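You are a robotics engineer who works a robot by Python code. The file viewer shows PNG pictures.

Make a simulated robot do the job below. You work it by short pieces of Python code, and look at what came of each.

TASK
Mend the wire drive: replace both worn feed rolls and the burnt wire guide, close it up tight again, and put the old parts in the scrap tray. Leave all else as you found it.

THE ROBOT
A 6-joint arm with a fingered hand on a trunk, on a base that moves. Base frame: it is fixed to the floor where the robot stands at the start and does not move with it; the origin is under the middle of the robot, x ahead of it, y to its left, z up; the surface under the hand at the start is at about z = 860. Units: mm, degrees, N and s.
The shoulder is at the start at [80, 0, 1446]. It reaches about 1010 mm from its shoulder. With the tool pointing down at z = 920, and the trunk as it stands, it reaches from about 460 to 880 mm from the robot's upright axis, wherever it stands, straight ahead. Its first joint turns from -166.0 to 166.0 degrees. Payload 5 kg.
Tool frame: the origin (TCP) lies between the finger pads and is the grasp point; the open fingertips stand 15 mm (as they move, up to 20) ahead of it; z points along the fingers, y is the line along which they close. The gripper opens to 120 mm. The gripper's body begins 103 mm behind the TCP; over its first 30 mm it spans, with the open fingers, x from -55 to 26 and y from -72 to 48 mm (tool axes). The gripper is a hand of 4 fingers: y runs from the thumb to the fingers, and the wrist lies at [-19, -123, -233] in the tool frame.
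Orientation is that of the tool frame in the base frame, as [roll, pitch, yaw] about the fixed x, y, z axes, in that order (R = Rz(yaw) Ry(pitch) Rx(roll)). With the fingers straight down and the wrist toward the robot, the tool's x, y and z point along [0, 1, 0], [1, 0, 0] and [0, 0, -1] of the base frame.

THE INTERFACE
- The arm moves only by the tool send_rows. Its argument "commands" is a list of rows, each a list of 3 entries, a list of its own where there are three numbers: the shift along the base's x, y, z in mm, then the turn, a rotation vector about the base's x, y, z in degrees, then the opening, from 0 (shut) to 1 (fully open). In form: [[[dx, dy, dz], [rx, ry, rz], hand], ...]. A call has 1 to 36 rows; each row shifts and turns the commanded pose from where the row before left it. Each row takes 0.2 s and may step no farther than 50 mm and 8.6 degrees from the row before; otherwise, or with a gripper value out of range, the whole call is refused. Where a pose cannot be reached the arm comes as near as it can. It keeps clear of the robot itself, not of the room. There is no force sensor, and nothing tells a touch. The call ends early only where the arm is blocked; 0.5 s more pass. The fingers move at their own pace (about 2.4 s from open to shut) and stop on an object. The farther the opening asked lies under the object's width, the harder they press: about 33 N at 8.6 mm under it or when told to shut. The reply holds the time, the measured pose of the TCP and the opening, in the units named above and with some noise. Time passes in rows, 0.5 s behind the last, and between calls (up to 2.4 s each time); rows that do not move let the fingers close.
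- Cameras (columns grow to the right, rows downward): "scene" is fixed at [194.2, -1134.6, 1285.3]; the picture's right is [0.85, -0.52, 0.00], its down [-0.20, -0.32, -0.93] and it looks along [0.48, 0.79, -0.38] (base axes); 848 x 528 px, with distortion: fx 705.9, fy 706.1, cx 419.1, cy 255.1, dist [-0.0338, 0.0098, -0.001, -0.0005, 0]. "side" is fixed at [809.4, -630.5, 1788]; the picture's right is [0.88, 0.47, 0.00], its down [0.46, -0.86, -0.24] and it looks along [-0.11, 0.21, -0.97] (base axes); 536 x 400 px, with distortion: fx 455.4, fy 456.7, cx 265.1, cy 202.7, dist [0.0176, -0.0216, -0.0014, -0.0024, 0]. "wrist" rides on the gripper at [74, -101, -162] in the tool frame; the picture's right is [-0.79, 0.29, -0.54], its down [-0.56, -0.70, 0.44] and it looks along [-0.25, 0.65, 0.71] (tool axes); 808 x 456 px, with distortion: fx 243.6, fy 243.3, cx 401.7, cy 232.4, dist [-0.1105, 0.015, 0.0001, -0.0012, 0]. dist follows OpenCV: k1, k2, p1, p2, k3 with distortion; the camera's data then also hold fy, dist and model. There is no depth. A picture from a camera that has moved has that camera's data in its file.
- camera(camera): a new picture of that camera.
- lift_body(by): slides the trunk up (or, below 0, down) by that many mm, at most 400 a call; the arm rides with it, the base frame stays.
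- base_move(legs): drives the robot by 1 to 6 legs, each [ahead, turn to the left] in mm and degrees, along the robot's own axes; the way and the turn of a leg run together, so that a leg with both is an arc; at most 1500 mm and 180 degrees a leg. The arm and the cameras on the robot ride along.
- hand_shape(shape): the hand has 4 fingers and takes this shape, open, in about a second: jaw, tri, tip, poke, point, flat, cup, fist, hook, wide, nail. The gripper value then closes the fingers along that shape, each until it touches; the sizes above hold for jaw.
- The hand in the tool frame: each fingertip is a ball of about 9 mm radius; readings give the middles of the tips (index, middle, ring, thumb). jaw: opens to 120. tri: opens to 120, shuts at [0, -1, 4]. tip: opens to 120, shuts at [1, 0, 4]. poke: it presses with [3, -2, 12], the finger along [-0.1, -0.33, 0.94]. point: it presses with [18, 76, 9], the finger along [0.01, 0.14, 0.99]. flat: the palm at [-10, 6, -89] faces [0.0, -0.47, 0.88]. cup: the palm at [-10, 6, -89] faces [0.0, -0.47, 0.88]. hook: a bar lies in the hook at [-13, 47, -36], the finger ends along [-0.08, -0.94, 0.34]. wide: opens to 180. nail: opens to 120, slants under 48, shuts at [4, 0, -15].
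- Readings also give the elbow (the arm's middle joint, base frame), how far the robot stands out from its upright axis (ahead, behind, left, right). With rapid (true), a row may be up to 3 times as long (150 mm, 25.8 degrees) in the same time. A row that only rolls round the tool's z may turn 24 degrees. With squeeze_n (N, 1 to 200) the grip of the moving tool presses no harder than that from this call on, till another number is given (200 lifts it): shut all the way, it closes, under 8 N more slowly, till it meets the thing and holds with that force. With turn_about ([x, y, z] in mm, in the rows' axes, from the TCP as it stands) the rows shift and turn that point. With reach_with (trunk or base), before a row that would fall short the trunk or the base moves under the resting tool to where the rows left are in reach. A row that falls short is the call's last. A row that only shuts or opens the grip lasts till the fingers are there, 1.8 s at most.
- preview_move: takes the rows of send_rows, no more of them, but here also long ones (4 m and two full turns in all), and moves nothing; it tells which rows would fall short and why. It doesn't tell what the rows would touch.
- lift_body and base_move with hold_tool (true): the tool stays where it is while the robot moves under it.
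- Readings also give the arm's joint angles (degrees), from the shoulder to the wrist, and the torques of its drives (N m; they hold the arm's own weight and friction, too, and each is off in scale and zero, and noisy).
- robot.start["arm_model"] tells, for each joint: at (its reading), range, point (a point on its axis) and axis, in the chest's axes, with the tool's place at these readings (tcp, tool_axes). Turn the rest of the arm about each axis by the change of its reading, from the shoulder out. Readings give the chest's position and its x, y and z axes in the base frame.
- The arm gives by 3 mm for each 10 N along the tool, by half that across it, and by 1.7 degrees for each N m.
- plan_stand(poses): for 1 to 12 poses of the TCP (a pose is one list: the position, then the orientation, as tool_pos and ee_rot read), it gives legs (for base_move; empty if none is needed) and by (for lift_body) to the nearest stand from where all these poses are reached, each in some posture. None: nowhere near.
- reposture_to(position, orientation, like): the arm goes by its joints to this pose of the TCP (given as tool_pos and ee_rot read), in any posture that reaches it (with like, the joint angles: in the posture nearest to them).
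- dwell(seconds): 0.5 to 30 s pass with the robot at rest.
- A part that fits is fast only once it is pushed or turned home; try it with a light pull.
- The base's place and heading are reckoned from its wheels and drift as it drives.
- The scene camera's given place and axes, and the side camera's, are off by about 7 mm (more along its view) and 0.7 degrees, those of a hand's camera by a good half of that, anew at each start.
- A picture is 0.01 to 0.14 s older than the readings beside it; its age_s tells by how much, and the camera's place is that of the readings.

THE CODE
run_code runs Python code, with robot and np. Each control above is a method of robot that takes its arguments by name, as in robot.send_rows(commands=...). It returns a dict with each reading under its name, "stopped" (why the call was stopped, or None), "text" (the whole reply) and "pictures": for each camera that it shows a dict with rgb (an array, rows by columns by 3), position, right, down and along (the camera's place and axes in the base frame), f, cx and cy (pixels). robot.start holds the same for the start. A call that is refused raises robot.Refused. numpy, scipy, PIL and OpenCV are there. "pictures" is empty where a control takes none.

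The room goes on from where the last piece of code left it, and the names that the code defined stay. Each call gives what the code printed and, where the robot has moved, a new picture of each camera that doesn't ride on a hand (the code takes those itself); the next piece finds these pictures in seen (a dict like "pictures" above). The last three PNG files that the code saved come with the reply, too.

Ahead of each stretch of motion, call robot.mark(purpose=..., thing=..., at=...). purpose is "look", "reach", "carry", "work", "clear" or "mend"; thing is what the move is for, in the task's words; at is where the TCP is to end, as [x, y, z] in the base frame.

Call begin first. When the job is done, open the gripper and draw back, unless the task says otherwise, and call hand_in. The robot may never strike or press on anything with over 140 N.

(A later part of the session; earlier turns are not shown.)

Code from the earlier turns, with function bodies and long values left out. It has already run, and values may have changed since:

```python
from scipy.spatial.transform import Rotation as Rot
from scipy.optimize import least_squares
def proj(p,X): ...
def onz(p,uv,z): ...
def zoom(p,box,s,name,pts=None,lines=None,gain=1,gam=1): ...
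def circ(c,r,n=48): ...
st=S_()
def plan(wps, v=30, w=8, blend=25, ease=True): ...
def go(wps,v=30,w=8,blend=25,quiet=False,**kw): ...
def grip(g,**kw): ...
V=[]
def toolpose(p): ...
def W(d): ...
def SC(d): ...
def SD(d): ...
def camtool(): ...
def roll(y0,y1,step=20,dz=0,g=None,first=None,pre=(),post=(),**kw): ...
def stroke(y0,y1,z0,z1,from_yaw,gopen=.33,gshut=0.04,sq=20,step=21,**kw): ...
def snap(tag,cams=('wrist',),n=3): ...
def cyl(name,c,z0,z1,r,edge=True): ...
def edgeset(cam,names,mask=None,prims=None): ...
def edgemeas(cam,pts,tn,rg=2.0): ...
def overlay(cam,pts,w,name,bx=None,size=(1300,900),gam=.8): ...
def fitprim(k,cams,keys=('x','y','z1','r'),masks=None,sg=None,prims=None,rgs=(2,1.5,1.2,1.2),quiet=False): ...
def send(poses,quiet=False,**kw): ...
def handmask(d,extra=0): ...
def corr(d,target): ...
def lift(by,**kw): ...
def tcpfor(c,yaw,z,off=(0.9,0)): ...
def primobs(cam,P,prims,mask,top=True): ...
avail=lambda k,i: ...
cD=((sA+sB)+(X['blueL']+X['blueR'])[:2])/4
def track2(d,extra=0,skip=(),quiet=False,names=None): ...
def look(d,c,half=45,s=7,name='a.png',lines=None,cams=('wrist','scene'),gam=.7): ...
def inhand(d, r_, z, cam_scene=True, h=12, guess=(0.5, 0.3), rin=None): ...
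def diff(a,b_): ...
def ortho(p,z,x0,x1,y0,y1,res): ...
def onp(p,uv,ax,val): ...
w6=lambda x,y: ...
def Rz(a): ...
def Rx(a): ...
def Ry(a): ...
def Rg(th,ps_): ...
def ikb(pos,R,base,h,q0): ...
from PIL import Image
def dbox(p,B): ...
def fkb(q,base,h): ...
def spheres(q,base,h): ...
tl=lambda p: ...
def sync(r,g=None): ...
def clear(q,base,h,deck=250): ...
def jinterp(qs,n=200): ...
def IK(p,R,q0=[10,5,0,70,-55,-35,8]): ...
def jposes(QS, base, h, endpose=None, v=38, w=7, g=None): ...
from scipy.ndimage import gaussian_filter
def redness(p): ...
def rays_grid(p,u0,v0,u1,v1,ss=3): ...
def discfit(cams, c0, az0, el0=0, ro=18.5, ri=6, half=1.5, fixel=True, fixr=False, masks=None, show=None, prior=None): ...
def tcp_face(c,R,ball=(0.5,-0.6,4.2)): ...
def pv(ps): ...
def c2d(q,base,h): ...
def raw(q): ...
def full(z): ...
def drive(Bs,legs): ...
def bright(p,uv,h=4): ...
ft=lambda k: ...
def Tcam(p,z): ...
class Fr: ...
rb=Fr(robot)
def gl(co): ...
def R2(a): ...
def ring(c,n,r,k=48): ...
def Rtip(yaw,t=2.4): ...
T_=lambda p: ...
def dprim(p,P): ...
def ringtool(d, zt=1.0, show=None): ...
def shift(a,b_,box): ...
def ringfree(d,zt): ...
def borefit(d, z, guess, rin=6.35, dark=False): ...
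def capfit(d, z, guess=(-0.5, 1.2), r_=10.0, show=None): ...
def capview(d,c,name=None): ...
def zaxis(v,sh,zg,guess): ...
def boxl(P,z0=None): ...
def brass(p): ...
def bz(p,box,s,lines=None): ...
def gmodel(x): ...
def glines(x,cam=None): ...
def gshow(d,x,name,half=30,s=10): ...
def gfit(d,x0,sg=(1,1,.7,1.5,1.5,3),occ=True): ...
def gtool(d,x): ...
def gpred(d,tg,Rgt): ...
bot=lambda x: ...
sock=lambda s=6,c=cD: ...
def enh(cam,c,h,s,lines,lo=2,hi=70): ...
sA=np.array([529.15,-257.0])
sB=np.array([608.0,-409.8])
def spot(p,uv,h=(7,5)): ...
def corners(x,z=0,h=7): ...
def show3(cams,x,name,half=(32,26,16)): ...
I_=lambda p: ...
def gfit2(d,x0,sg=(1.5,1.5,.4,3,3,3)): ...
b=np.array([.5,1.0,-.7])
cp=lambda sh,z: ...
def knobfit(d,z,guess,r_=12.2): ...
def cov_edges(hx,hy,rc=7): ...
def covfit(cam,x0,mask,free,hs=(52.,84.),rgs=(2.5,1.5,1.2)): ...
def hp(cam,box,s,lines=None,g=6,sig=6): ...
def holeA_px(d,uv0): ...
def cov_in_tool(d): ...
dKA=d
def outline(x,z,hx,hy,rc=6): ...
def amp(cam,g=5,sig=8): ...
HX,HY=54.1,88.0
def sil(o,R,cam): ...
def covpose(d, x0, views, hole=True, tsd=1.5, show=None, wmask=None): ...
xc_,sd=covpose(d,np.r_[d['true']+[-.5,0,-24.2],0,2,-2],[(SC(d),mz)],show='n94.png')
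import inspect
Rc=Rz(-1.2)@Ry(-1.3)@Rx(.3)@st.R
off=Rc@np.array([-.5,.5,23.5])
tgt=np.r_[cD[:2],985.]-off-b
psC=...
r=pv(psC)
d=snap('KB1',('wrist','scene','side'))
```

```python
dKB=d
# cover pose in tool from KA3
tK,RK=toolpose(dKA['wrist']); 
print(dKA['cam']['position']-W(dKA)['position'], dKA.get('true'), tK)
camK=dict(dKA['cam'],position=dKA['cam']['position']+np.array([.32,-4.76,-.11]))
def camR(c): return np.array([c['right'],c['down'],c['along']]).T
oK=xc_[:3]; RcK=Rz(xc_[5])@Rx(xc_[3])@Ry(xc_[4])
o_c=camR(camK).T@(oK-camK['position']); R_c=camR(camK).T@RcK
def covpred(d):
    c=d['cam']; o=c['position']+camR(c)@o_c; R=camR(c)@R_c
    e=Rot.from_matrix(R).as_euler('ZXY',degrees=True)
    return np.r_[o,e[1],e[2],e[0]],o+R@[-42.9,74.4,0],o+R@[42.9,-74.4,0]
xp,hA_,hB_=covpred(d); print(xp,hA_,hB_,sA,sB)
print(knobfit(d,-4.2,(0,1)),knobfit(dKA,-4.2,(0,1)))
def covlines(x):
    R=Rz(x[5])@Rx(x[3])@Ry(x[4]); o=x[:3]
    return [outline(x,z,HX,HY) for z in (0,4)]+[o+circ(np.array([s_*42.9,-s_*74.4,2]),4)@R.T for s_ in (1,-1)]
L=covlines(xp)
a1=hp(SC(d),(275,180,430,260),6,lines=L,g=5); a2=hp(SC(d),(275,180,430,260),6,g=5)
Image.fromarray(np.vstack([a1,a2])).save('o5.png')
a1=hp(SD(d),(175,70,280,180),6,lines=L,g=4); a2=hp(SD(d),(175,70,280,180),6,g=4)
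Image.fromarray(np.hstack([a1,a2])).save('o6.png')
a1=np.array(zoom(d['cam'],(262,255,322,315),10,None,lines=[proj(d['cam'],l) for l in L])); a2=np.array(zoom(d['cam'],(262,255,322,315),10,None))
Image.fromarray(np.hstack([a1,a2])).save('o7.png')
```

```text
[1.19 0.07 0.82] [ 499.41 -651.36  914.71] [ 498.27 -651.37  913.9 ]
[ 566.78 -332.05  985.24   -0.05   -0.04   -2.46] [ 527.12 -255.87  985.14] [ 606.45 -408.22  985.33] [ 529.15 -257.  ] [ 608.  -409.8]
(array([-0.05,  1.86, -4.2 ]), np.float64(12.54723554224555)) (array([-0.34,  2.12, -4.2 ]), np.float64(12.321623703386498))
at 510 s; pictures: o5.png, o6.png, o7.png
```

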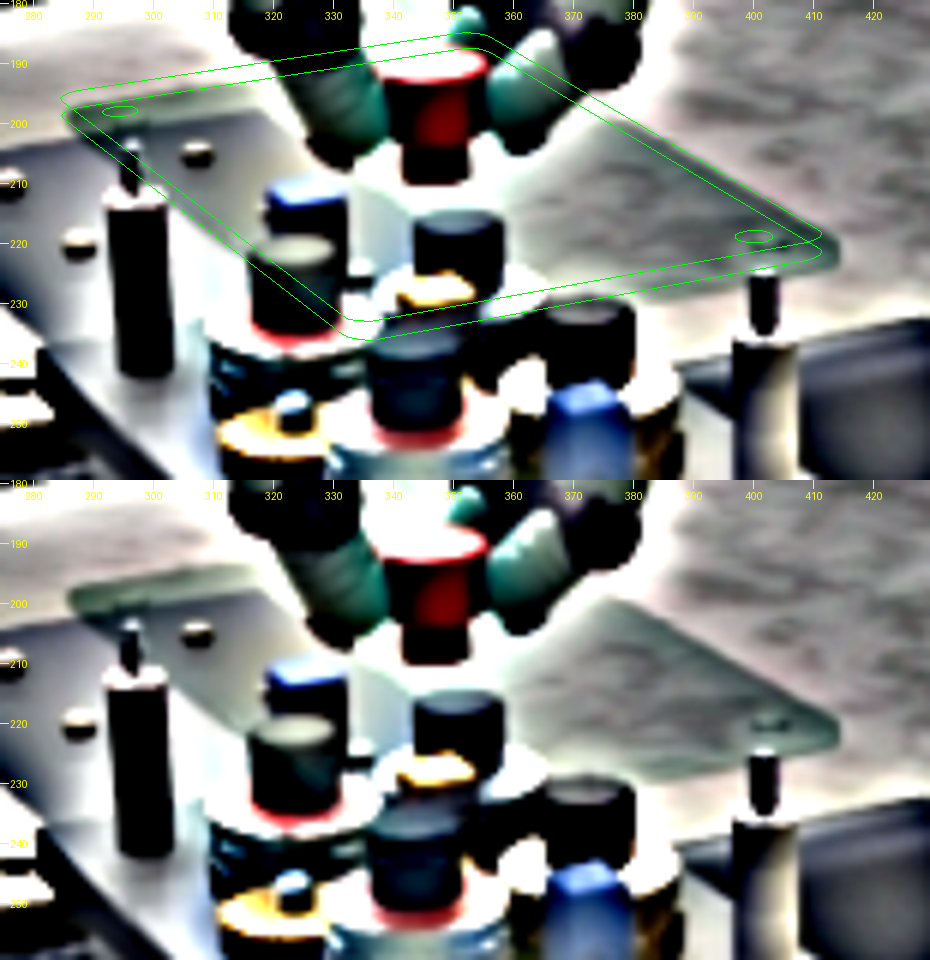

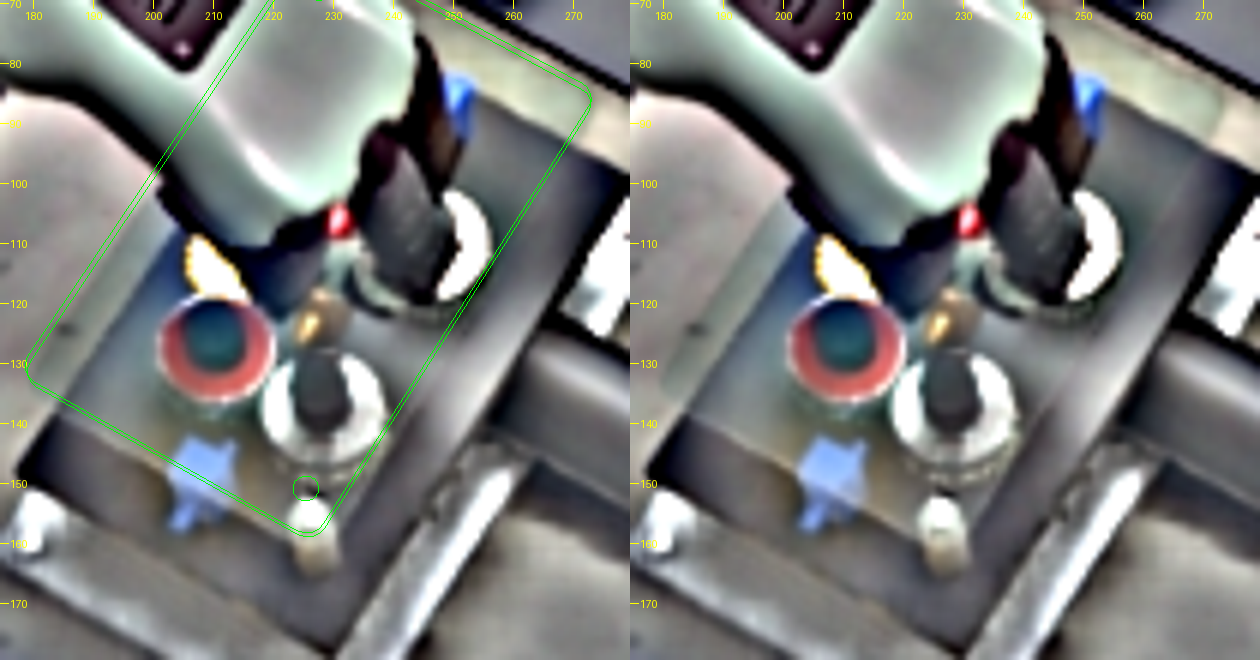

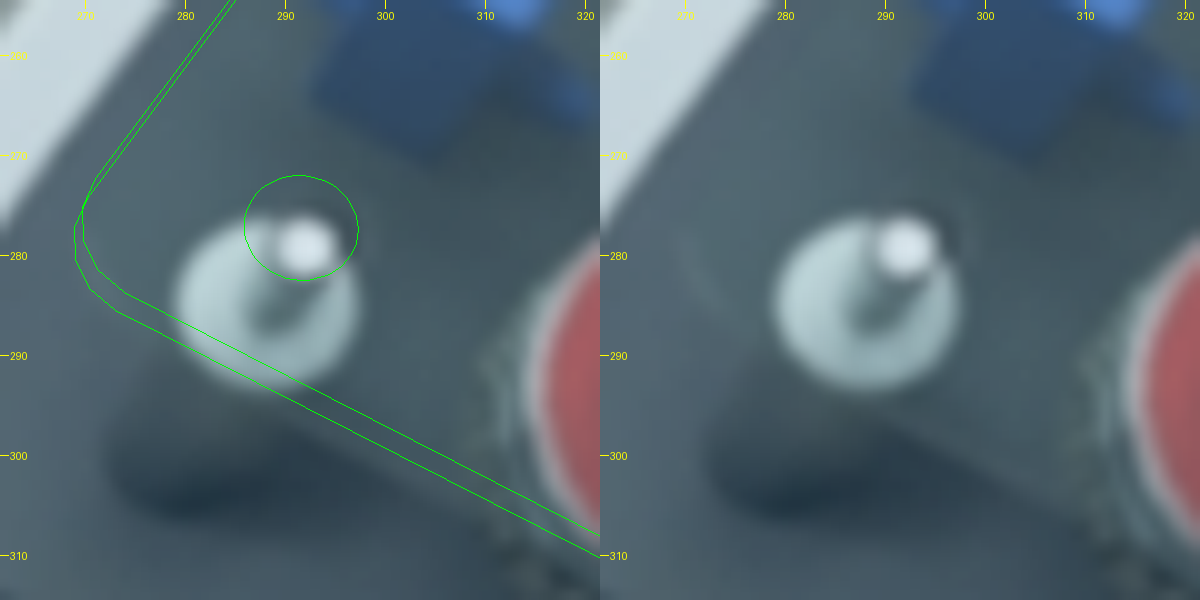

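```python
d=snap('KB2',('wrist','scene','side'),n=10); track2(d,22)
a2=hp(d['cam'],(262,255,322,315),10,g=9,sig=3); a3=hp(SC(d),(385,205,425,245),15,g=7,sig=3)
Image.fromarray(np.hstack([a2,a3])).save('o7.png')
a2=hp(d['cam'],(255,180,470,400),4.5,g=9,sig=3); Image.fromarray(a2).save('o8.png')
```

```text
KB2 true [ 566.66 -332.96 1007.18] true-cmd [ 0.35  1.01 -1.97] tilt [ 0.01  0.13 -0.08] n 15 rms 0.22 sd [0.16 0.11 0.29]
at 510 s; pictures: o7.png, o8.png
```

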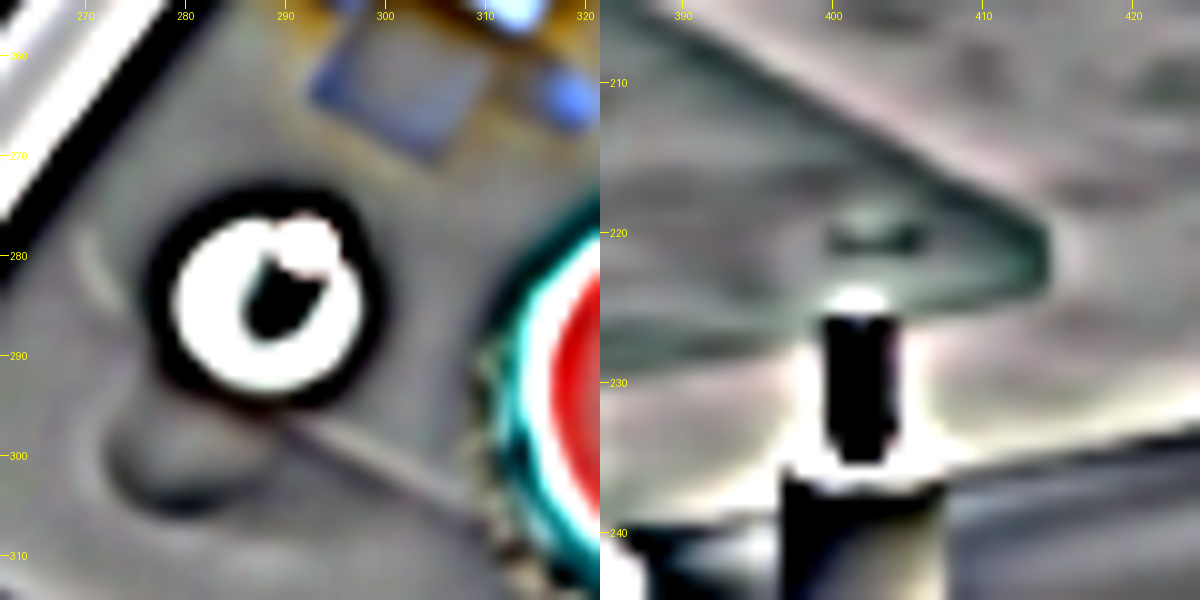

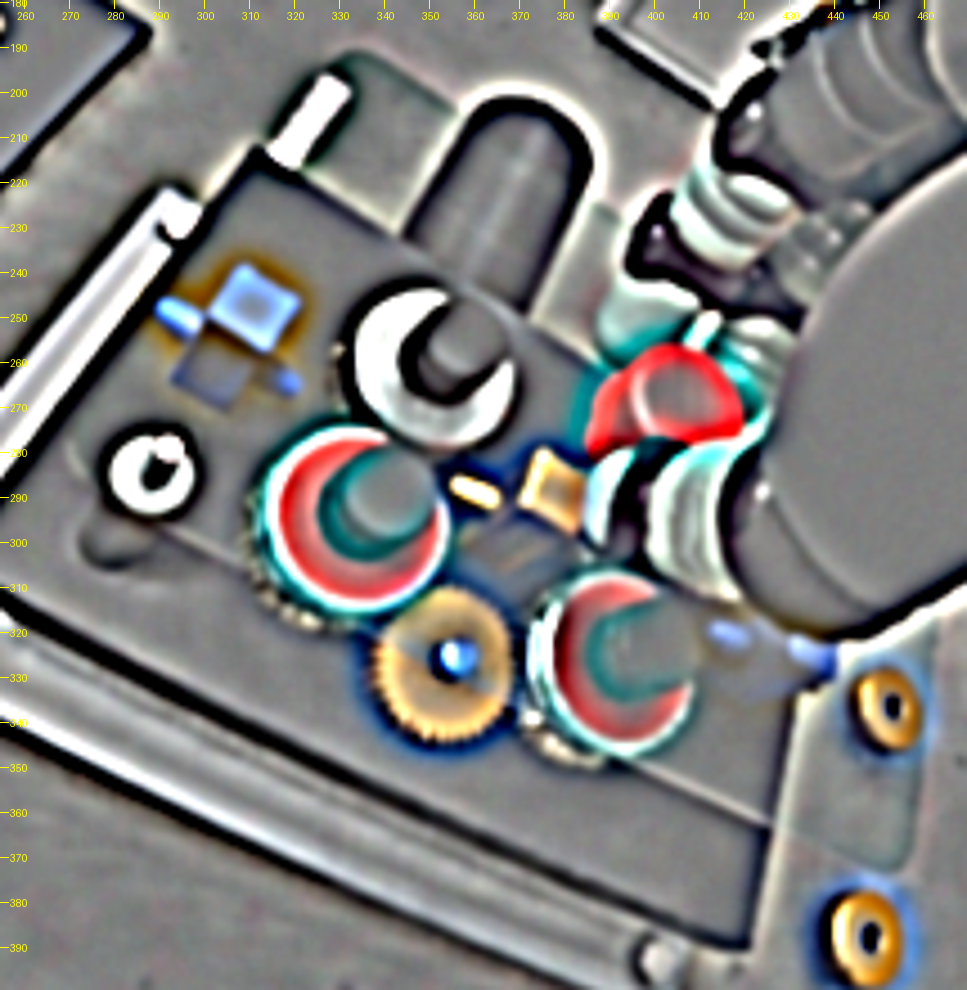

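```python
def keep(shape,boxes):
    m=np.ones(shape,np.uint8)
    for x0,y0,x1,y1 in boxes: m[y0:y1,x0:x1]=0
    return m
def covfit(d,x0,KW,KS,KD,holeB=None,show=None,tsd=.3):
    x=np.r_[x0,0,0,0].astype(float); x0=x.copy(); pose=lambda x:(x[:3],Rz(x[5])@Rx(x[3])@Ry(x[4]))
    camw=lambda x:dict(d['cam'],position=d['cam']['position']+x[6:])
    k=knobfit(d,-4.2,(0,1))[0]; kuv=proj(camtool(),k)[0]
    A=[amp(d['cam'],8),amp(SC(d),6),amp(SD(d),8)]; Ms=[keep(a['rgb'].shape[:2],K) for a,K in zip(A,(KW,KS,KD))]
    for rg in (3,2,1.5,1.3):
        o,R=pose(x); M=[]
        for i,(cam,m_) in enumerate(zip(A,Ms)):
            if i==0: cam=dict(cam,position=camw(x)['position'])
            P_,T_=cov_edges(HX,HY,2); N_=np.where(np.abs(T_[:,1:2])>.5,np.sign(P_[:,:1])*np.array([[1,0,0]]),np.sign(P_[:,1:2])*np.array([[0,1,0]]))
            c=R.T@(cam['position']-o); P_=P_.copy(); P_[:,2]=np.where(((c-P_)*N_).sum(1)>0,0,4)
            u=proj(cam,o+P_@R.T).round().astype(int); ok=m_[u[:,1],u[:,0]]==0
            if ok.sum(): M.append((i,P_[ok])+edgemeas(cam,(o+P_@R.T)[ok],(T_@R.T)[ok],rg))
        def f(z):
            o,R=pose(z); r=[(z-x0)/[3,3,3,4,4,3,tsd,tsd,tsd],(proj(camw(z),o+R@[0,0,28.4])[0]-kuv)/.25]
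            if holeB is not None: r.append((proj(A[1],o+R@[42.9,-74.4,2])[0]-holeB)/.3)
            for i,P_,q,n,w in M: r.append(((proj(camw(z) if i==0 else A[i],o+P_@R.T)-q)*n).sum(1)*w/1.)
            return np.concatenate(r)
        s=least_squares(f,x,loss='soft_l1'); x=s.x
    o,R=pose(x); ims=[]
    for i,P_,q,n,w in M: print(i,len(P_),(((proj(camw(x) if i==0 else A[i],o+P_@R.T)-q)*n).sum(1)*(w>.2)).round(1))
    print('knob',proj(camw(x),o+R@[0,0,28.4])[0]-kuv,'hB',None if holeB is None else proj(A[1],o+R@[42.9,-74.4,2])[0]-holeB)
    if show:
        for i,cam in enumerate(A):
            if i==0: cam=dict(cam,position=camw(x)['position'])
            L=[proj(cam,l) for l in covlines(x)]; lo=L[0].min(0).astype(int)-12; hi=L[0].max(0).astype(int)+12
            ims.append(np.array(zoom(cam,(lo[0],lo[1],hi[0],hi[1]),800/(hi[0]-lo[0]),None,lines=L)))
        H_=max(i.shape[0] for i in ims); Image.fromarray(np.hstack([np.pad(i,((0,H_-i.shape[0]),(0,0),(0,0))) for i in ims])).save(show)
    print('x',x,'sd',np.sqrt(np.diag(np.linalg.inv(s.jac.T@s.jac)))); print('holes',o+R@[-42.9,74.4,0]-np.r_[sA[:2],979.2],o+R@[42.9,-74.4,0]-np.r_[sB[:2],979.2])
    return x
KW=[(336,186,355,210),(386,220,391,232),(296,295,308,308),(399,348,421,366),(431,360,450,376),(454,348,466,366),(456,320,468,332),(274,240,296,274)]
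KS=[(380,196,412,222),(384,225,397,232),(405,222,411,228),(290,190,313,199)]
KD=[(256,70,271,88),(266,89,275,96),(178,106,196,128),(186,135,199,144),(215,150,222,158),(256,100,266,112)]
xq=covfit(d,xp+[1.5,-1.5,-1,0,0,0],KW,KS,KD,holeB=np.array([402.7,220.0]),show='o9.png')
```

```text
0 25 [ 0.5 -0.8  0.1 -0.5 -0.5 -0.1 -0.7 -0.1 -0.7 -0.2 -0.2  0.3  1.2  0.9  0.   1.1 -0.4  0.   0.   0.   0.7  0.7 -0.5 -0.7 -0. ]
1 27 [-0.1  0.1  0.1  0.4 -0.1  0.3  0.   0.4  0.   0.3  0.   0.  -0.1 -0.1 -0.2 -0.2  0.  -0.5 -0.1 -0.1  0.3 -0.6 -0.5 -0.9 -1.1 -1.  -0.9]
2 27 [-0.1  0.3 -0.1 -0.9  0.  -0.8 -0.2 -0.8  0.  -1.   0.  -0.2 -0.1  0.4  0.  -1.1 -0.1 -0.6 -0.   1.2 -0.6 -0.7 -0.7  0.  -0.1  0.  -0.5]
knob [0.27 0.24] hB [-0.01  0.29]
x [ 568.6  -334.03  982.82   -0.33   -0.23   -1.67    0.11   -0.37   -0.02] sd [0.33 0.41 0.3  0.21 0.36 0.27 0.29 0.45 0.28]
holes [-1.27 -1.41  3.02] [1.31 0.16 4.22]
at 510 s; pictures: none, as the robot has not moved
```

```python
c=dict(d['cam'],position=d['cam']['position']+xq[6:])
a=d['cam']['rgb'].astype(float); g=gaussian_filter(a.mean(2),.5); print(g[270:286,286:302].round().astype(int))
gg=np.clip((g-70)*7,0,255).astype(np.uint8); gg=np.repeat(gg[:,:,None],3,2)
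R_=Rz(xq[5])@Rx(xq[3])@Ry(xq[4]); Ls=[proj(c,xq[:3]+circ(np.array([-42.9,74.4,z]),4)@R_.T) for z in (0,4)]+[proj(c,outline(xq,z,HX,HY)) for z in (0,4)]+[proj(c,circ(np.r_[sA[:2],979.2],2.5))]
Image.fromarray(np.hstack([np.array(zoom(gg,(262,255,322,315),10,None,lines=Ls)),np.array(zoom(gg,(262,255,322,315),10,None))])).save('p1.png')
im=Image.open('o9.png'); print(im.size); im.resize((im.width*2//3,im.height*2//3)).save('p2.png')
```

```text
[[ 91  89  88  87  86  85  84  83  82  81  80  80  79  78  77  75]
 [ 91  90  89  88  87  86  85  84  83  82  81  80  80  80  79  78]
 [ 92  90  89  88  87  87  86  85  83  82  81  81  80  80  80  79]
 [ 92  90  89  89  88  88  87  85  84  83  82  82  81  80  79  78]
 [ 92  91  90  89  90  90  87  85  83  83  83  83  83  81  80  79]
 [ 94  95  94  94  93  93  91  86  82  81  82  84  85  83  80  79]
 [112 117 116 110 111 118 121 111  94  82  79  83  86  84  81  80]
 [151 157 151 142 149 167 174 161 133  99  81  81  86  85  82  80]
 [187 185 172 165 181 202 210 203 175 127  87  81  86  86  82  81]
 [199 190 172 171 194 214 221 218 195 143  94  82  88  87  83  82]
 [197 184 165 165 190 212 219 215 193 147 106  89  89  87  84  83]
 [191 177 157 150 169 191 200 193 174 149 127 103  90  86  84  83]
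 [184 169 150 135 137 150 156 150 146 152 147 117  92  85  84  84]
 [176 160 143 127 116 115 116 119 136 158 157 126  95  85  84  84]
 [168 150 133 120 110 105 108 123 147 165 162 132 100  86  84  85]
 [159 139 122 111 105 106 117 137 157 168 163 135 102  87  85  85]]
(2400, 827)
at 510 s; pictures: p1.png, p2.png
```

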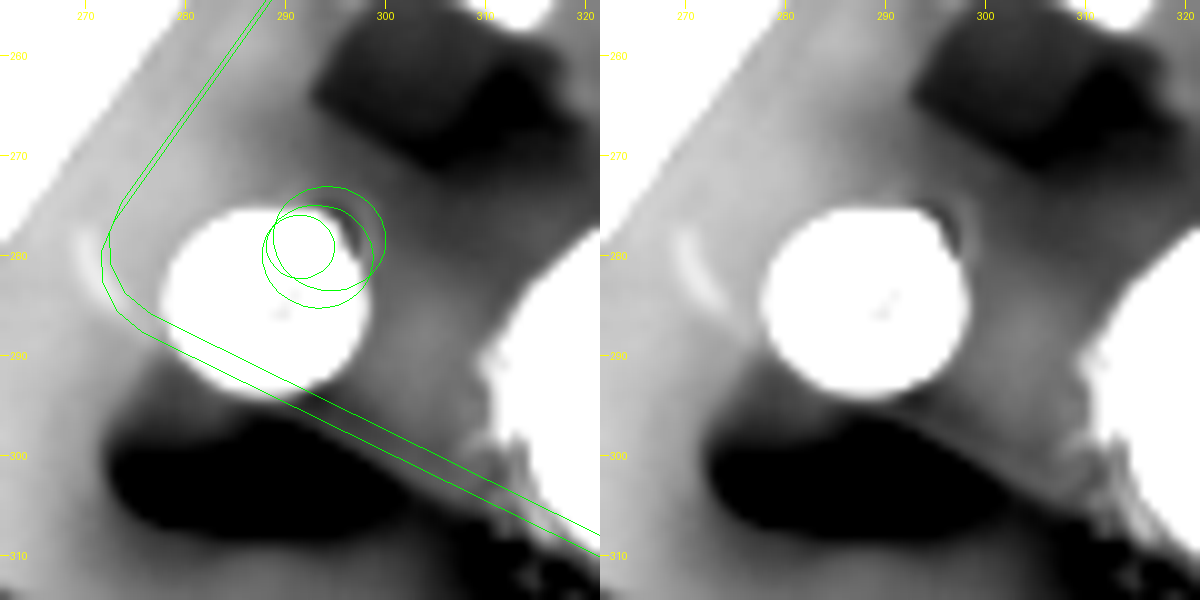

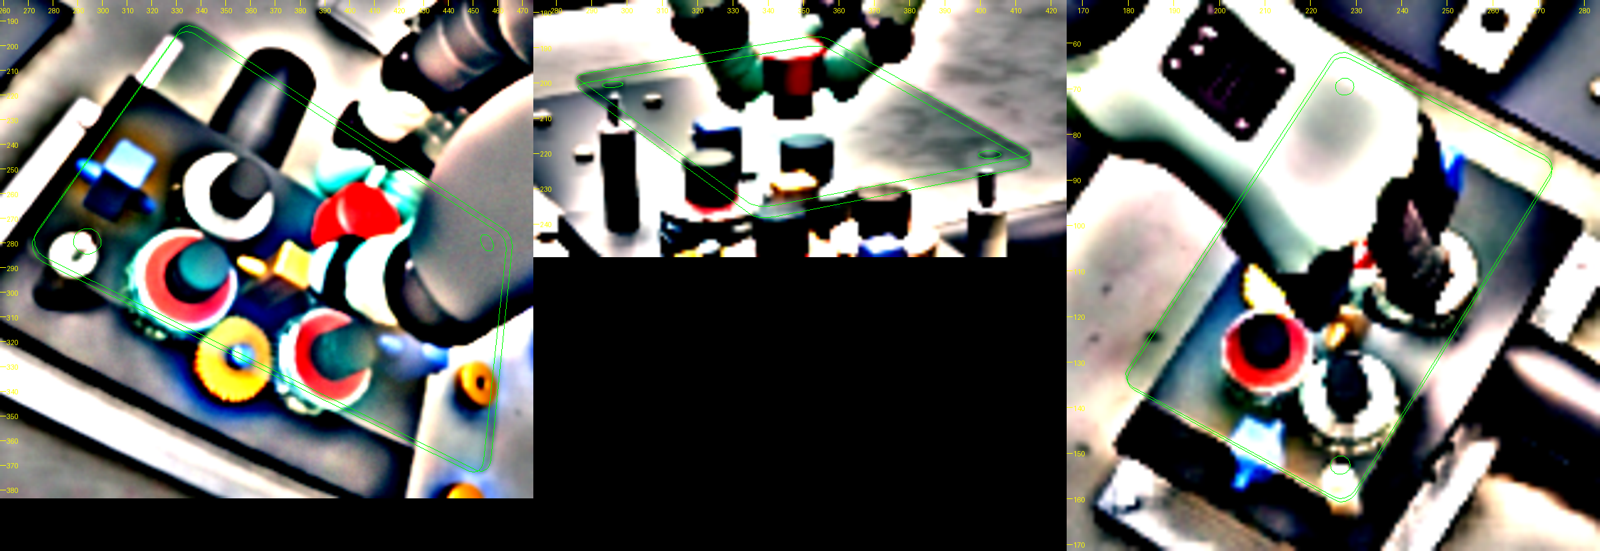

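```python
def stretch(dd,lo,k,ch=None):
    a=dd['wrist']['rgb'].astype(float); g=gaussian_filter(a.mean(2),.5) if ch is None else gaussian_filter(a[:,:,ch],.5)
    gg=np.clip((g-lo)*k,0,255).astype(np.uint8); return np.repeat(gg[:,:,None],3,2)
d0=[v for v in V if v['tag']=='KB0'][-1]
print(d0['wrist']['rgb'][277,285:302,0], dKA['wrist']['rgb'][277,285:302,0])
bx=(264,262,306,304)
Image.fromarray(np.hstack([np.array(zoom(stretch(dKA,105,7,0),bx,12,None)),np.array(zoom(stretch(d0,105,7,0),bx,12,None)),np.array(zoom(stretch(d,70,7),bx,12,None))])).save('p3.png')
```

```text
[124 125 123 124 130 136 138 137 136 135 135 135 131 123 119 119 119] [123 122 122 122 129 134 135 135 134 134 133 132 129 121 117 117 117]
at 510 s; pictures: p3.png
```

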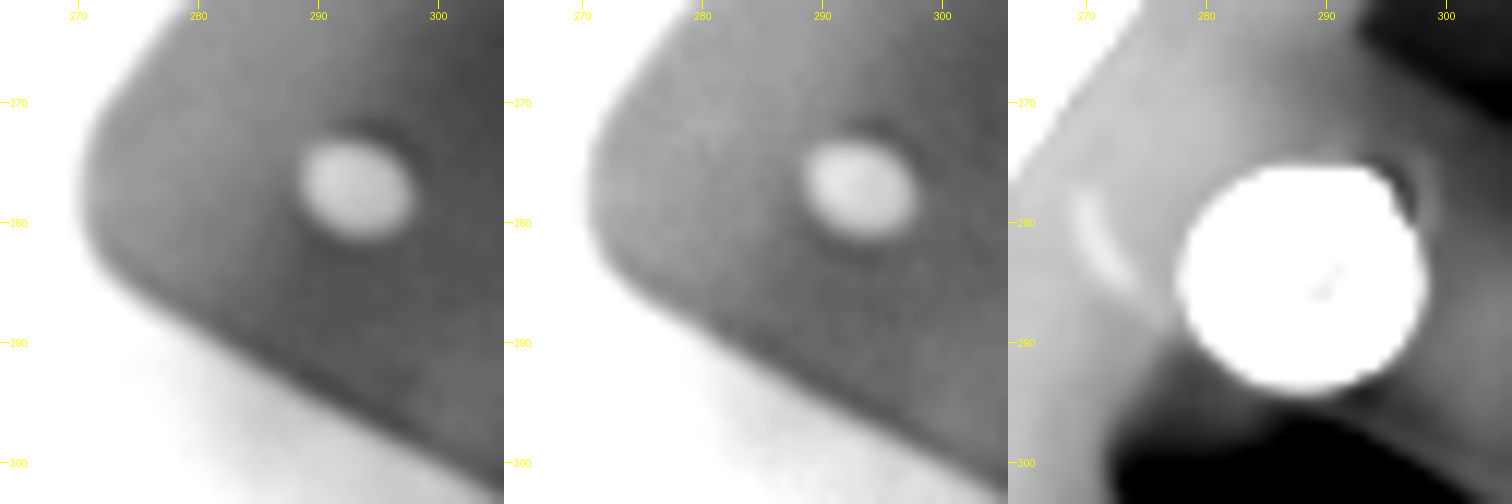

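```python
src=inspect.getsource(covfit).replace("holeB=None,show=None,tsd=.3):","holeB=None,show=None,tsd=.3,holeA=None):").replace("            if holeB is not None: r.append","            if holeA is not None: r.append((proj(camw(z),o+R@[-42.9,74.4,2])[0]-holeA)/.2)\n            if holeB is not None: r.append")
exec(src)
xq=covfit(d,xq[:6],KW[:-1],KS,KD,holeB=np.array([402.7,220.0]),holeA=np.array([292.9,278.3]))
# direct: stud A top in the wrist picture, hole A at the fitted height
c=d['cam']
g=d['wrist']['rgb'].astype(float).mean(2)[274:285,287:298]; w=np.clip(g-175,0,None); gy,gx=np.mgrid[274:285,287:298]; w[(gx<289.5)]=0
su=np.array([(w*gx).sum(),(w*gy).sum()])/w.sum(); print('stud px',su,proj(c,np.r_[sA[:2],979.2]),onz(c,su,979.2))
for z in (984,985,986): print(z,onz(c,np.array([292.9,278.3]),z)-np.r_[sA[:2],z])
print(proj(SC(d),np.r_[sB[:2],979.2]),proj(SC(d),np.r_[sB[:2],985]),proj(SC(d),np.r_[sA[:2],979.2]))
g=d['scene']['rgb'].astype(float).mean(2); print(g[216:236,396:409].round().astype(int))
```

```text
0 19 [-0.2 -0.6 -0.8 -0.  -0.8 -0.9 -0.5  0.6  0.9  0.9 -0.5  0.  -0.  -0.   1.   0.8 -0.5 -0.4  0.3]
1 26 [ 0.1 -0.1  0.1  0.3 -0.   0.  -0.   0.   0.1  0.1  0.1 -0.2  0.1 -0.1 -0.2  0.1 -0.4  0.1  0.1  0.2 -0.8 -0.9 -0.9 -0.  -1.  -0.9]
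2 27 [-0.3  0.1 -0.3 -1.  -0.1 -0.8 -0.5 -0.8 -0.1 -1.  -0.1 -0.1  0.   0.4  0.  -1.1 -0.1 -0.5 -0.   1.2 -0.5 -0.6 -0.6  0.3 -0.   0.2 -0.5]
knob [-0.05  0.01] hB [-0.22  0.19]
x [ 568.54 -334.09  983.09   -0.35   -0.25   -1.98    0.35   -1.01   -0.2 ] sd [0.38 0.55 0.32 0.22 0.36 0.18 0.42 0.63 0.34]
holes [-0.91 -1.25  3.25] [ 0.84 -0.13  4.53]
stud px [292.06 279.34] [[292.08 279.29]] [ 529.1 -257.   979.2]
984 [-1.01 -0.07  0.  ]
985 [-1.43 -0.05  0.  ]
986 [-1.84 -0.03  0.  ]
[[401.9  225.14]] [[401.88 220.82]] [[296.61 203.52]]
[[157 156 154 155 156 159 161 163 163 162 164 170 187]
 [154 154 154 154 156 160 162 163 164 165 164 162 163]
 [157 157 157 157 158 161 165 167 167 166 163 161 160]
 [155 157 159 162 164 170 174 172 170 167 165 165 165]
 [158 163 165 165 156 162 171 168 161 151 157 164 165]
 [161 164 164 165 154 147 152 153 152 148 160 168 167]
 [160 164 165 165 164 167 170 171 171 169 170 172 172]
 [160 164 165 166 167 168 169 171 173 174 174 176 177]
 [158 162 165 167 170 173 174 174 172 173 174 174 174]
 [162 165 166 170 181 218 227 209 171 168 166 166 165]
 [166 165 164 158 114 135 147 116 142 167 173 182 188]
 [164 164 165 161 103  85  99 112 151 185 187 191 192]
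 [168 173 179 178 111  83 106 124 151 187 189 189 190]
 [183 183 184 181 114  92 106 118 144 186 185 186 187]
 [185 184 186 182 121  90  92 111 144 186 183 183 184]
 [182 182 184 187 121  84  86 104 151 187 184 184 184]
 [185 182 182 181 118  84  87 100 147 186 183 183 184]
 [185 184 189 190 120  83  87  86 128 198 191 184 183]
 [183 204 233 238 135  74  80  79 146 253 240 205 186]
 [187 227 253 251 183 107  92 118 185 255 255 224 193]]
at 510 s; pictures: none, as the robot has not moved
```

```python
import io,contextlib
for nm,a_,kw in [('tsd.1',(KW[:-1],KS,KD),dict(tsd=.1,holeB=np.array([402.6,220.0]))),('noside',(KW[:-1],KS,[]),dict(tsd=.1,holeB=np.array([402.6,220.0]))),('noscene',(KW[:-1],[],KD),dict(tsd=.1,holeB=np.array([402.6,220.0]))),('wrist+B',(KW[:-1],[],[]),dict(tsd=.1,holeB=np.array([402.6,220.0]))),('wrist',(KW[:-1],[],[]),dict(tsd=.1))]:
    s_=io.StringIO()
    with contextlib.redirect_stdout(s_): x_=covfit(d,xq[:6],*a_,holeA=np.array([292.9,278.3]),**kw)
    print(nm,'\n'.join(s_.getvalue().split('\n')[-4:]))
print(HX,HY,np.linalg.norm(sA[:2]-sB[:2]),2*np.hypot(42.9,74.4))
```

```text
tsd.1 knob [-0.05 -0.  ] hB [-0.41  0.1 ]
x [ 568.57 -333.4   982.86   -0.46   -0.28   -2.03    0.03   -0.04   -0.01] sd [0.25 0.24 0.25 0.21 0.31 0.17 0.11 0.11 0.1 ]
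holes [-0.83 -0.53  2.85] [0.81 0.53 4.46]

noside knob [-0.12  0.02] hB [-0.72 -0.08]
x [ 568.27 -333.21  983.11   -0.5    -0.22   -2.08    0.03   -0.03   -0.02] sd [0.3  0.25 0.28 0.24 0.33 0.19 0.1  0.1  0.1 ]
holes [-1.04 -0.3   3.1 ] [0.44 0.69 4.72]

noscene knob [-0.14 -0.03] hB [-0.63 -0.14]
x [ 568.37 -333.24  983.06   -0.57   -0.25   -2.06    0.03   -0.03   -0.02] sd [0.33 0.29 0.4  0.32 0.43 0.21 0.11 0.11 0.1 ]
holes [-0.98 -0.35  2.94] [0.56 0.67 4.78]

wrist+B knob [-0.01 -0.06] hB [-0.97 -0.13]
x [ 567.93 -333.02  983.52   -0.4     0.11   -2.01    0.02   -0.02   -0.01] sd [0.35 0.27 0.43 0.37 0.43 0.24 0.1  0.1  0.1 ]
holes [-1.47 -0.16  3.88] [0.19 0.92 4.76]

wrist knob [ 0.02 -0.01] hB None
x [ 567.93 -333.05  983.87   -0.74   -0.5    -2.17    0.     -0.     -0.  ] sd [0.4  0.26 0.44 0.52 0.82 0.26 0.1  0.1  0.1 ]
holes [-1.27 -0.09  3.34] [-0.03  0.79  6.  ]

54.1 88.0 171.94523110572158 171.76460636580518
at 510 s; pictures: none, as the robot has not moved
```

```python
Rn=Rz(-.55)@Ry(.2)@Rx(.4)@st.R
v_=np.array([-.5,.5,23.5]); pn=st.p+(st.R@v_-Rn@v_)+[.3,-.15,-2.5]
go([(pn,Rn,None)],v=2,w=1)
d=snap('KB3',('wrist','scene','side'),n=8); track2(d,22)
xq2=covfit(d,xq[:6]+[0,.5,-2.5,.4,.2,-.55],[(x0,y0,x1,y1) for x0,y0,x1,y1 in KW[:-1]],[(x0,y0+2,x1,y1+2) for x0,y0,x1,y1 in KS],KD,holeA=np.array([292.9,278.3]),tsd=.1)
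bx=(264,262,306,304)
Image.fromarray(np.hstack([np.array(zoom(stretch(d,70,7),bx,12,None)),np.array(zoom(d['wrist']['rgb'],bx,12,None)),hp(SC(d),(385,205,427,247),12,g=7,sig=3)])).save('p4.png')
```

```text
t 510.8 pos [566.82, -335.1, 1005.8] err [ 0.12 -0.83 -0.86] rot [177.2, -0.4, 86.02] rerr [-0.34 -0.11 -0.24] w 15.6 chest 1521.1
KB3 true [ 567.76 -333.67 1005.5 ] true-cmd [ 1.06  0.6  -1.15] tilt [-0.27 -0.08  0.02] n 15 rms 0.2 sd [0.16 0.1  0.27]
0 20 [-0.6 -0.  -0.9 -0.  -0.  -0.  -0.2 -1.   0.1  0.3  0.4 -1.  -0.   0.  -0.   1.2  1.1 -0.2 -0.3  0.4]
1 26 [ 0.2 -0.3 -0.1 -0.2  0.1 -0.5  0.1 -0.3  0.3 -0.2  0.3 -0.2  0.1 -0.3 -0.1 -0.3 -0.3 -0.  -0.3 -0.  -0.9 -0.7 -0.3 -0.8 -0.6 -0.6]
2 28 [-0.3  0.1 -0.2 -0.  -0.3 -0.  -0.2 -0.  -0.3 -0.  -0.2 -0.4 -0.1  0.8 -0.3 -0.6 -0.5 -0.6 -0.8 -0.8 -1.  -0.1 -0.7  0.1 -0.2 -0.3  0.   0.5]
knob [-0.02  0.01] hB None
x [ 569.24 -333.81  981.26   -0.11   -0.44   -2.59    0.02   -0.03   -0.01] sd [0.24 0.19 0.27 0.24 0.33 0.17 0.1  0.11 0.1 ]
holes [ 0.6  -0.55  1.59] [ 0.74 -0.28  2.54]
at 511 s; pictures: scene, side, p4.png
```

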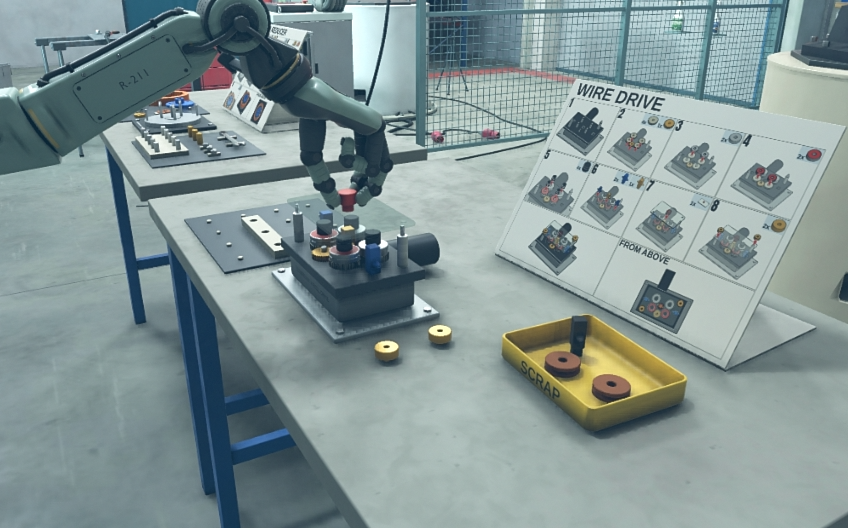

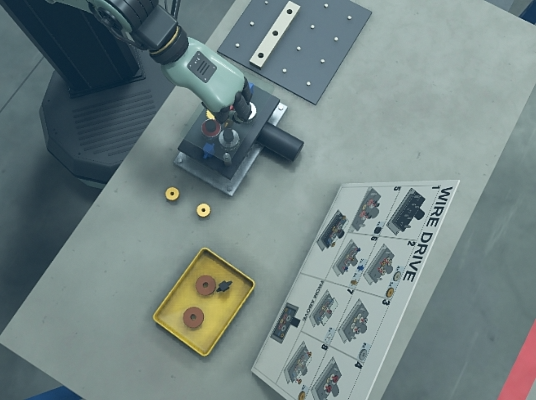

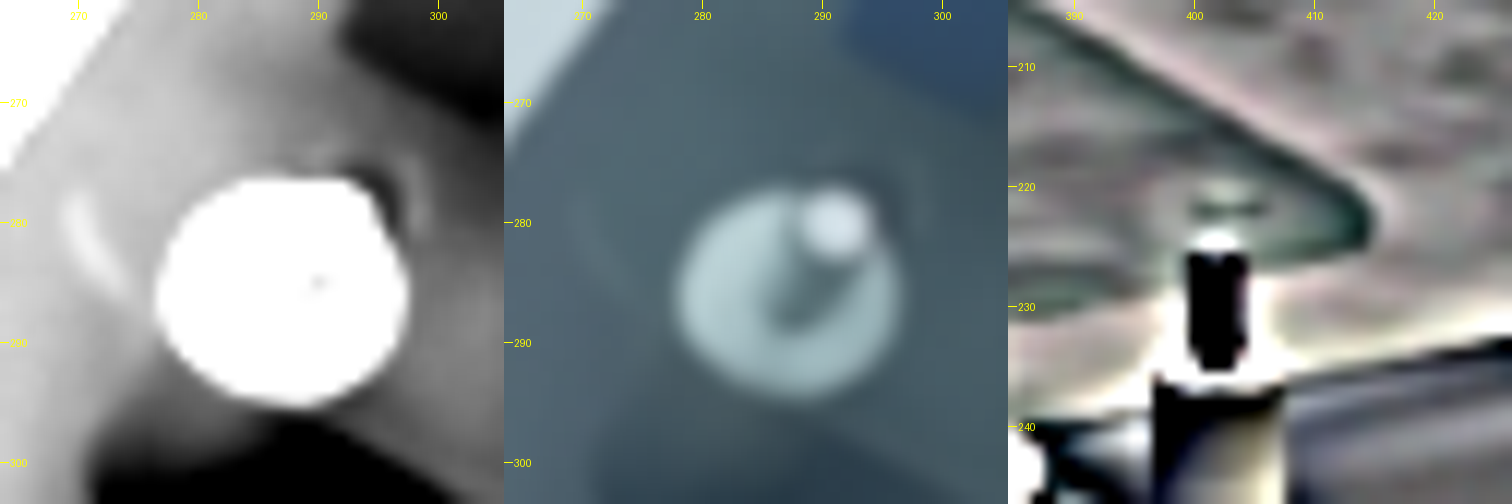

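```python
p=st.p+[-.6,.45,0]
send([(p+[0,0,z],st.R,st.g) for z in (-.5,-1.7,-3,-4.3,-5.6,-7)])
d=snap('KB4',('wrist','scene','side'),n=6); track2(d,22)
print(knobfit(d,-4.2,(0,1)))
Image.fromarray(np.hstack([np.array(zoom(stretch(d,70,7),bx,12,None)),np.array(zoom(d['wrist']['rgb'],bx,12,None))])).save('p4.png')
xx=xq2[:6]+[-.6,.45,-7,0,0,0]
Image.fromarray(np.vstack([hp(SC(d),(275,180,430,260),6,lines=covlines(xx),g=5),hp(SC(d),(275,180,430,260),6,g=5)])).save('p5.png')
```

```text
t 512.3 pos [565.55, -333.68, 999.1] err [-0.55  0.14 -0.56] rot [177.2, -0.5, 86.02] rerr [-0.24 -0.12 -0.24] w 15.6 chest 1521.1
KB4 true [ 566.62 -333.76  998.85] true-cmd [ 0.51  0.05 -0.8 ] tilt [-0.26 -0.09  0.02] n 15 rms 0.18 sd [0.16 0.09 0.26]
(array([-0.02,  1.8 , -4.2 ]), np.float64(12.586323177589422))
at 512 s; pictures: scene, side, p4.png, p5.png
```

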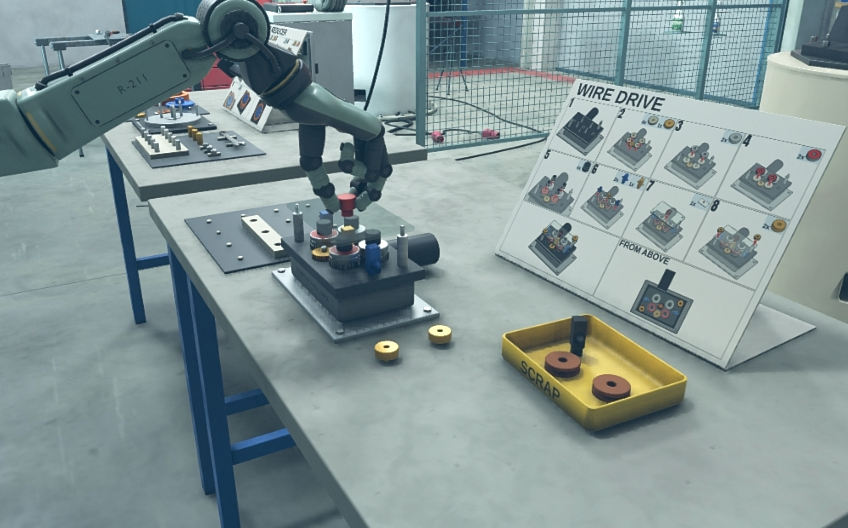

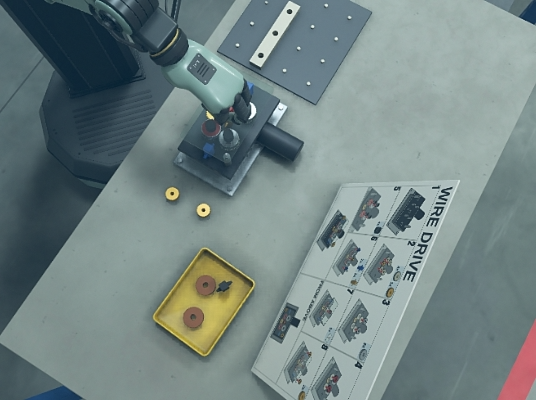

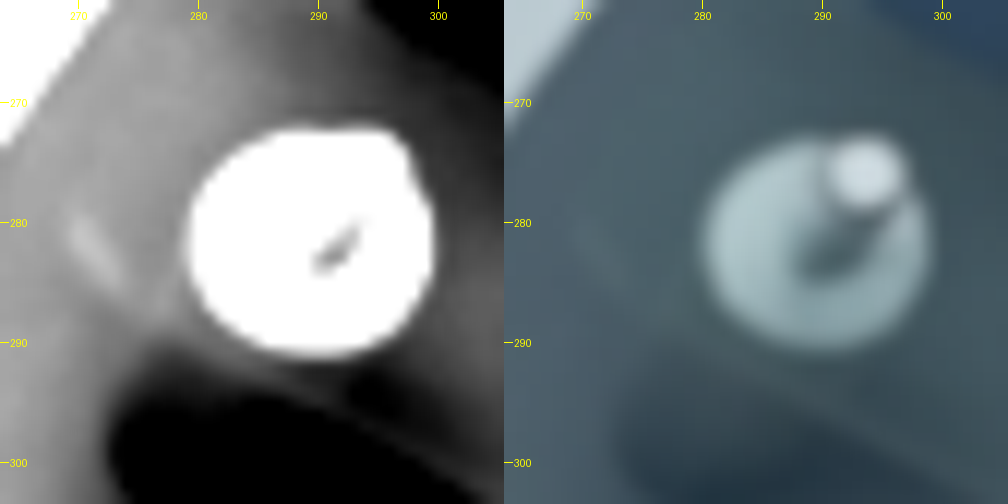

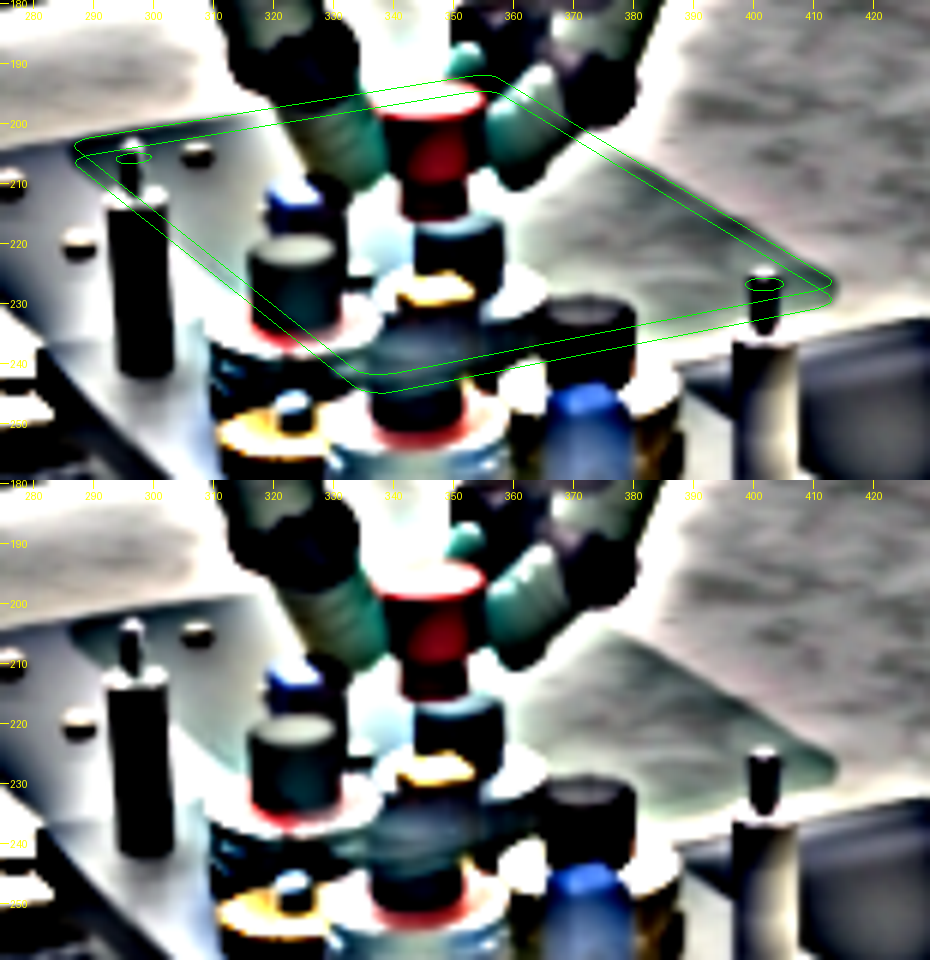

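```python
p=st.p+[.1,.15,0]
send([(p+[0,0,z],st.R,st.g) for z in (-1.5,-4,-6,-7.6,-8.8)])
d=snap('KB5',('wrist','scene','side'),n=6); track2(d,22)
print(knobfit(d,-4.2,(0,1)))
xx=xq2[:6]+np.r_[d['true']-[567.76,-333.67,1005.5],0,0,0]; print(xx)
Image.fromarray(np.vstack([hp(SC(d),(275,180,430,260),6,lines=covlines(xx),g=5),hp(SC(d),(275,180,430,260),6,g=5)])).save('p5.png')
# nuts, from the fixed cameras
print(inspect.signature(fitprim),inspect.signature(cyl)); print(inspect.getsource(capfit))
```

```text
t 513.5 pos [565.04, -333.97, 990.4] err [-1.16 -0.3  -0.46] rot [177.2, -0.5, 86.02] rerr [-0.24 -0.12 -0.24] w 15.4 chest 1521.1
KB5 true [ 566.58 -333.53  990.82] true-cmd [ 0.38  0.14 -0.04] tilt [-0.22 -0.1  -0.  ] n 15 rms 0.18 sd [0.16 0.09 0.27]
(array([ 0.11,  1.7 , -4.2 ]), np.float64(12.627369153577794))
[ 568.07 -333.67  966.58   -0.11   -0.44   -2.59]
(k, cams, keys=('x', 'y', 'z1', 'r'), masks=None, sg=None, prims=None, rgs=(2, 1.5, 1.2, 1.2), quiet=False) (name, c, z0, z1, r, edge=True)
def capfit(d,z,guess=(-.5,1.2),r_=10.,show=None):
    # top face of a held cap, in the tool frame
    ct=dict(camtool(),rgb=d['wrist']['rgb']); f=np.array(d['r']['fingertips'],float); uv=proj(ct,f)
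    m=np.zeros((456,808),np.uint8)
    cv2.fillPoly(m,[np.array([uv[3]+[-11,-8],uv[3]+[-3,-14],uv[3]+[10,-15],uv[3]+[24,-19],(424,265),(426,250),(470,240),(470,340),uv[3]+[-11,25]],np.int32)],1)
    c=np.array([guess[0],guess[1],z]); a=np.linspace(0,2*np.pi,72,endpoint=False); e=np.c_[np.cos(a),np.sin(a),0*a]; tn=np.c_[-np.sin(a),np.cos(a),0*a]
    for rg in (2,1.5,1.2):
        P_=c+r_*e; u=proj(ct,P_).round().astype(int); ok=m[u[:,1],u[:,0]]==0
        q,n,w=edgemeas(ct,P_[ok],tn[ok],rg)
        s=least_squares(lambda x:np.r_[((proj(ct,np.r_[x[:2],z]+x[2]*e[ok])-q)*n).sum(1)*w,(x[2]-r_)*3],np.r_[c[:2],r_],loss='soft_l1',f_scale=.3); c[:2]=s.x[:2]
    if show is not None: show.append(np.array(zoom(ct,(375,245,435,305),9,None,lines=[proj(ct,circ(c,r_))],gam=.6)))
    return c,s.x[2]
at 514 s; pictures: scene, side, p5.png
```

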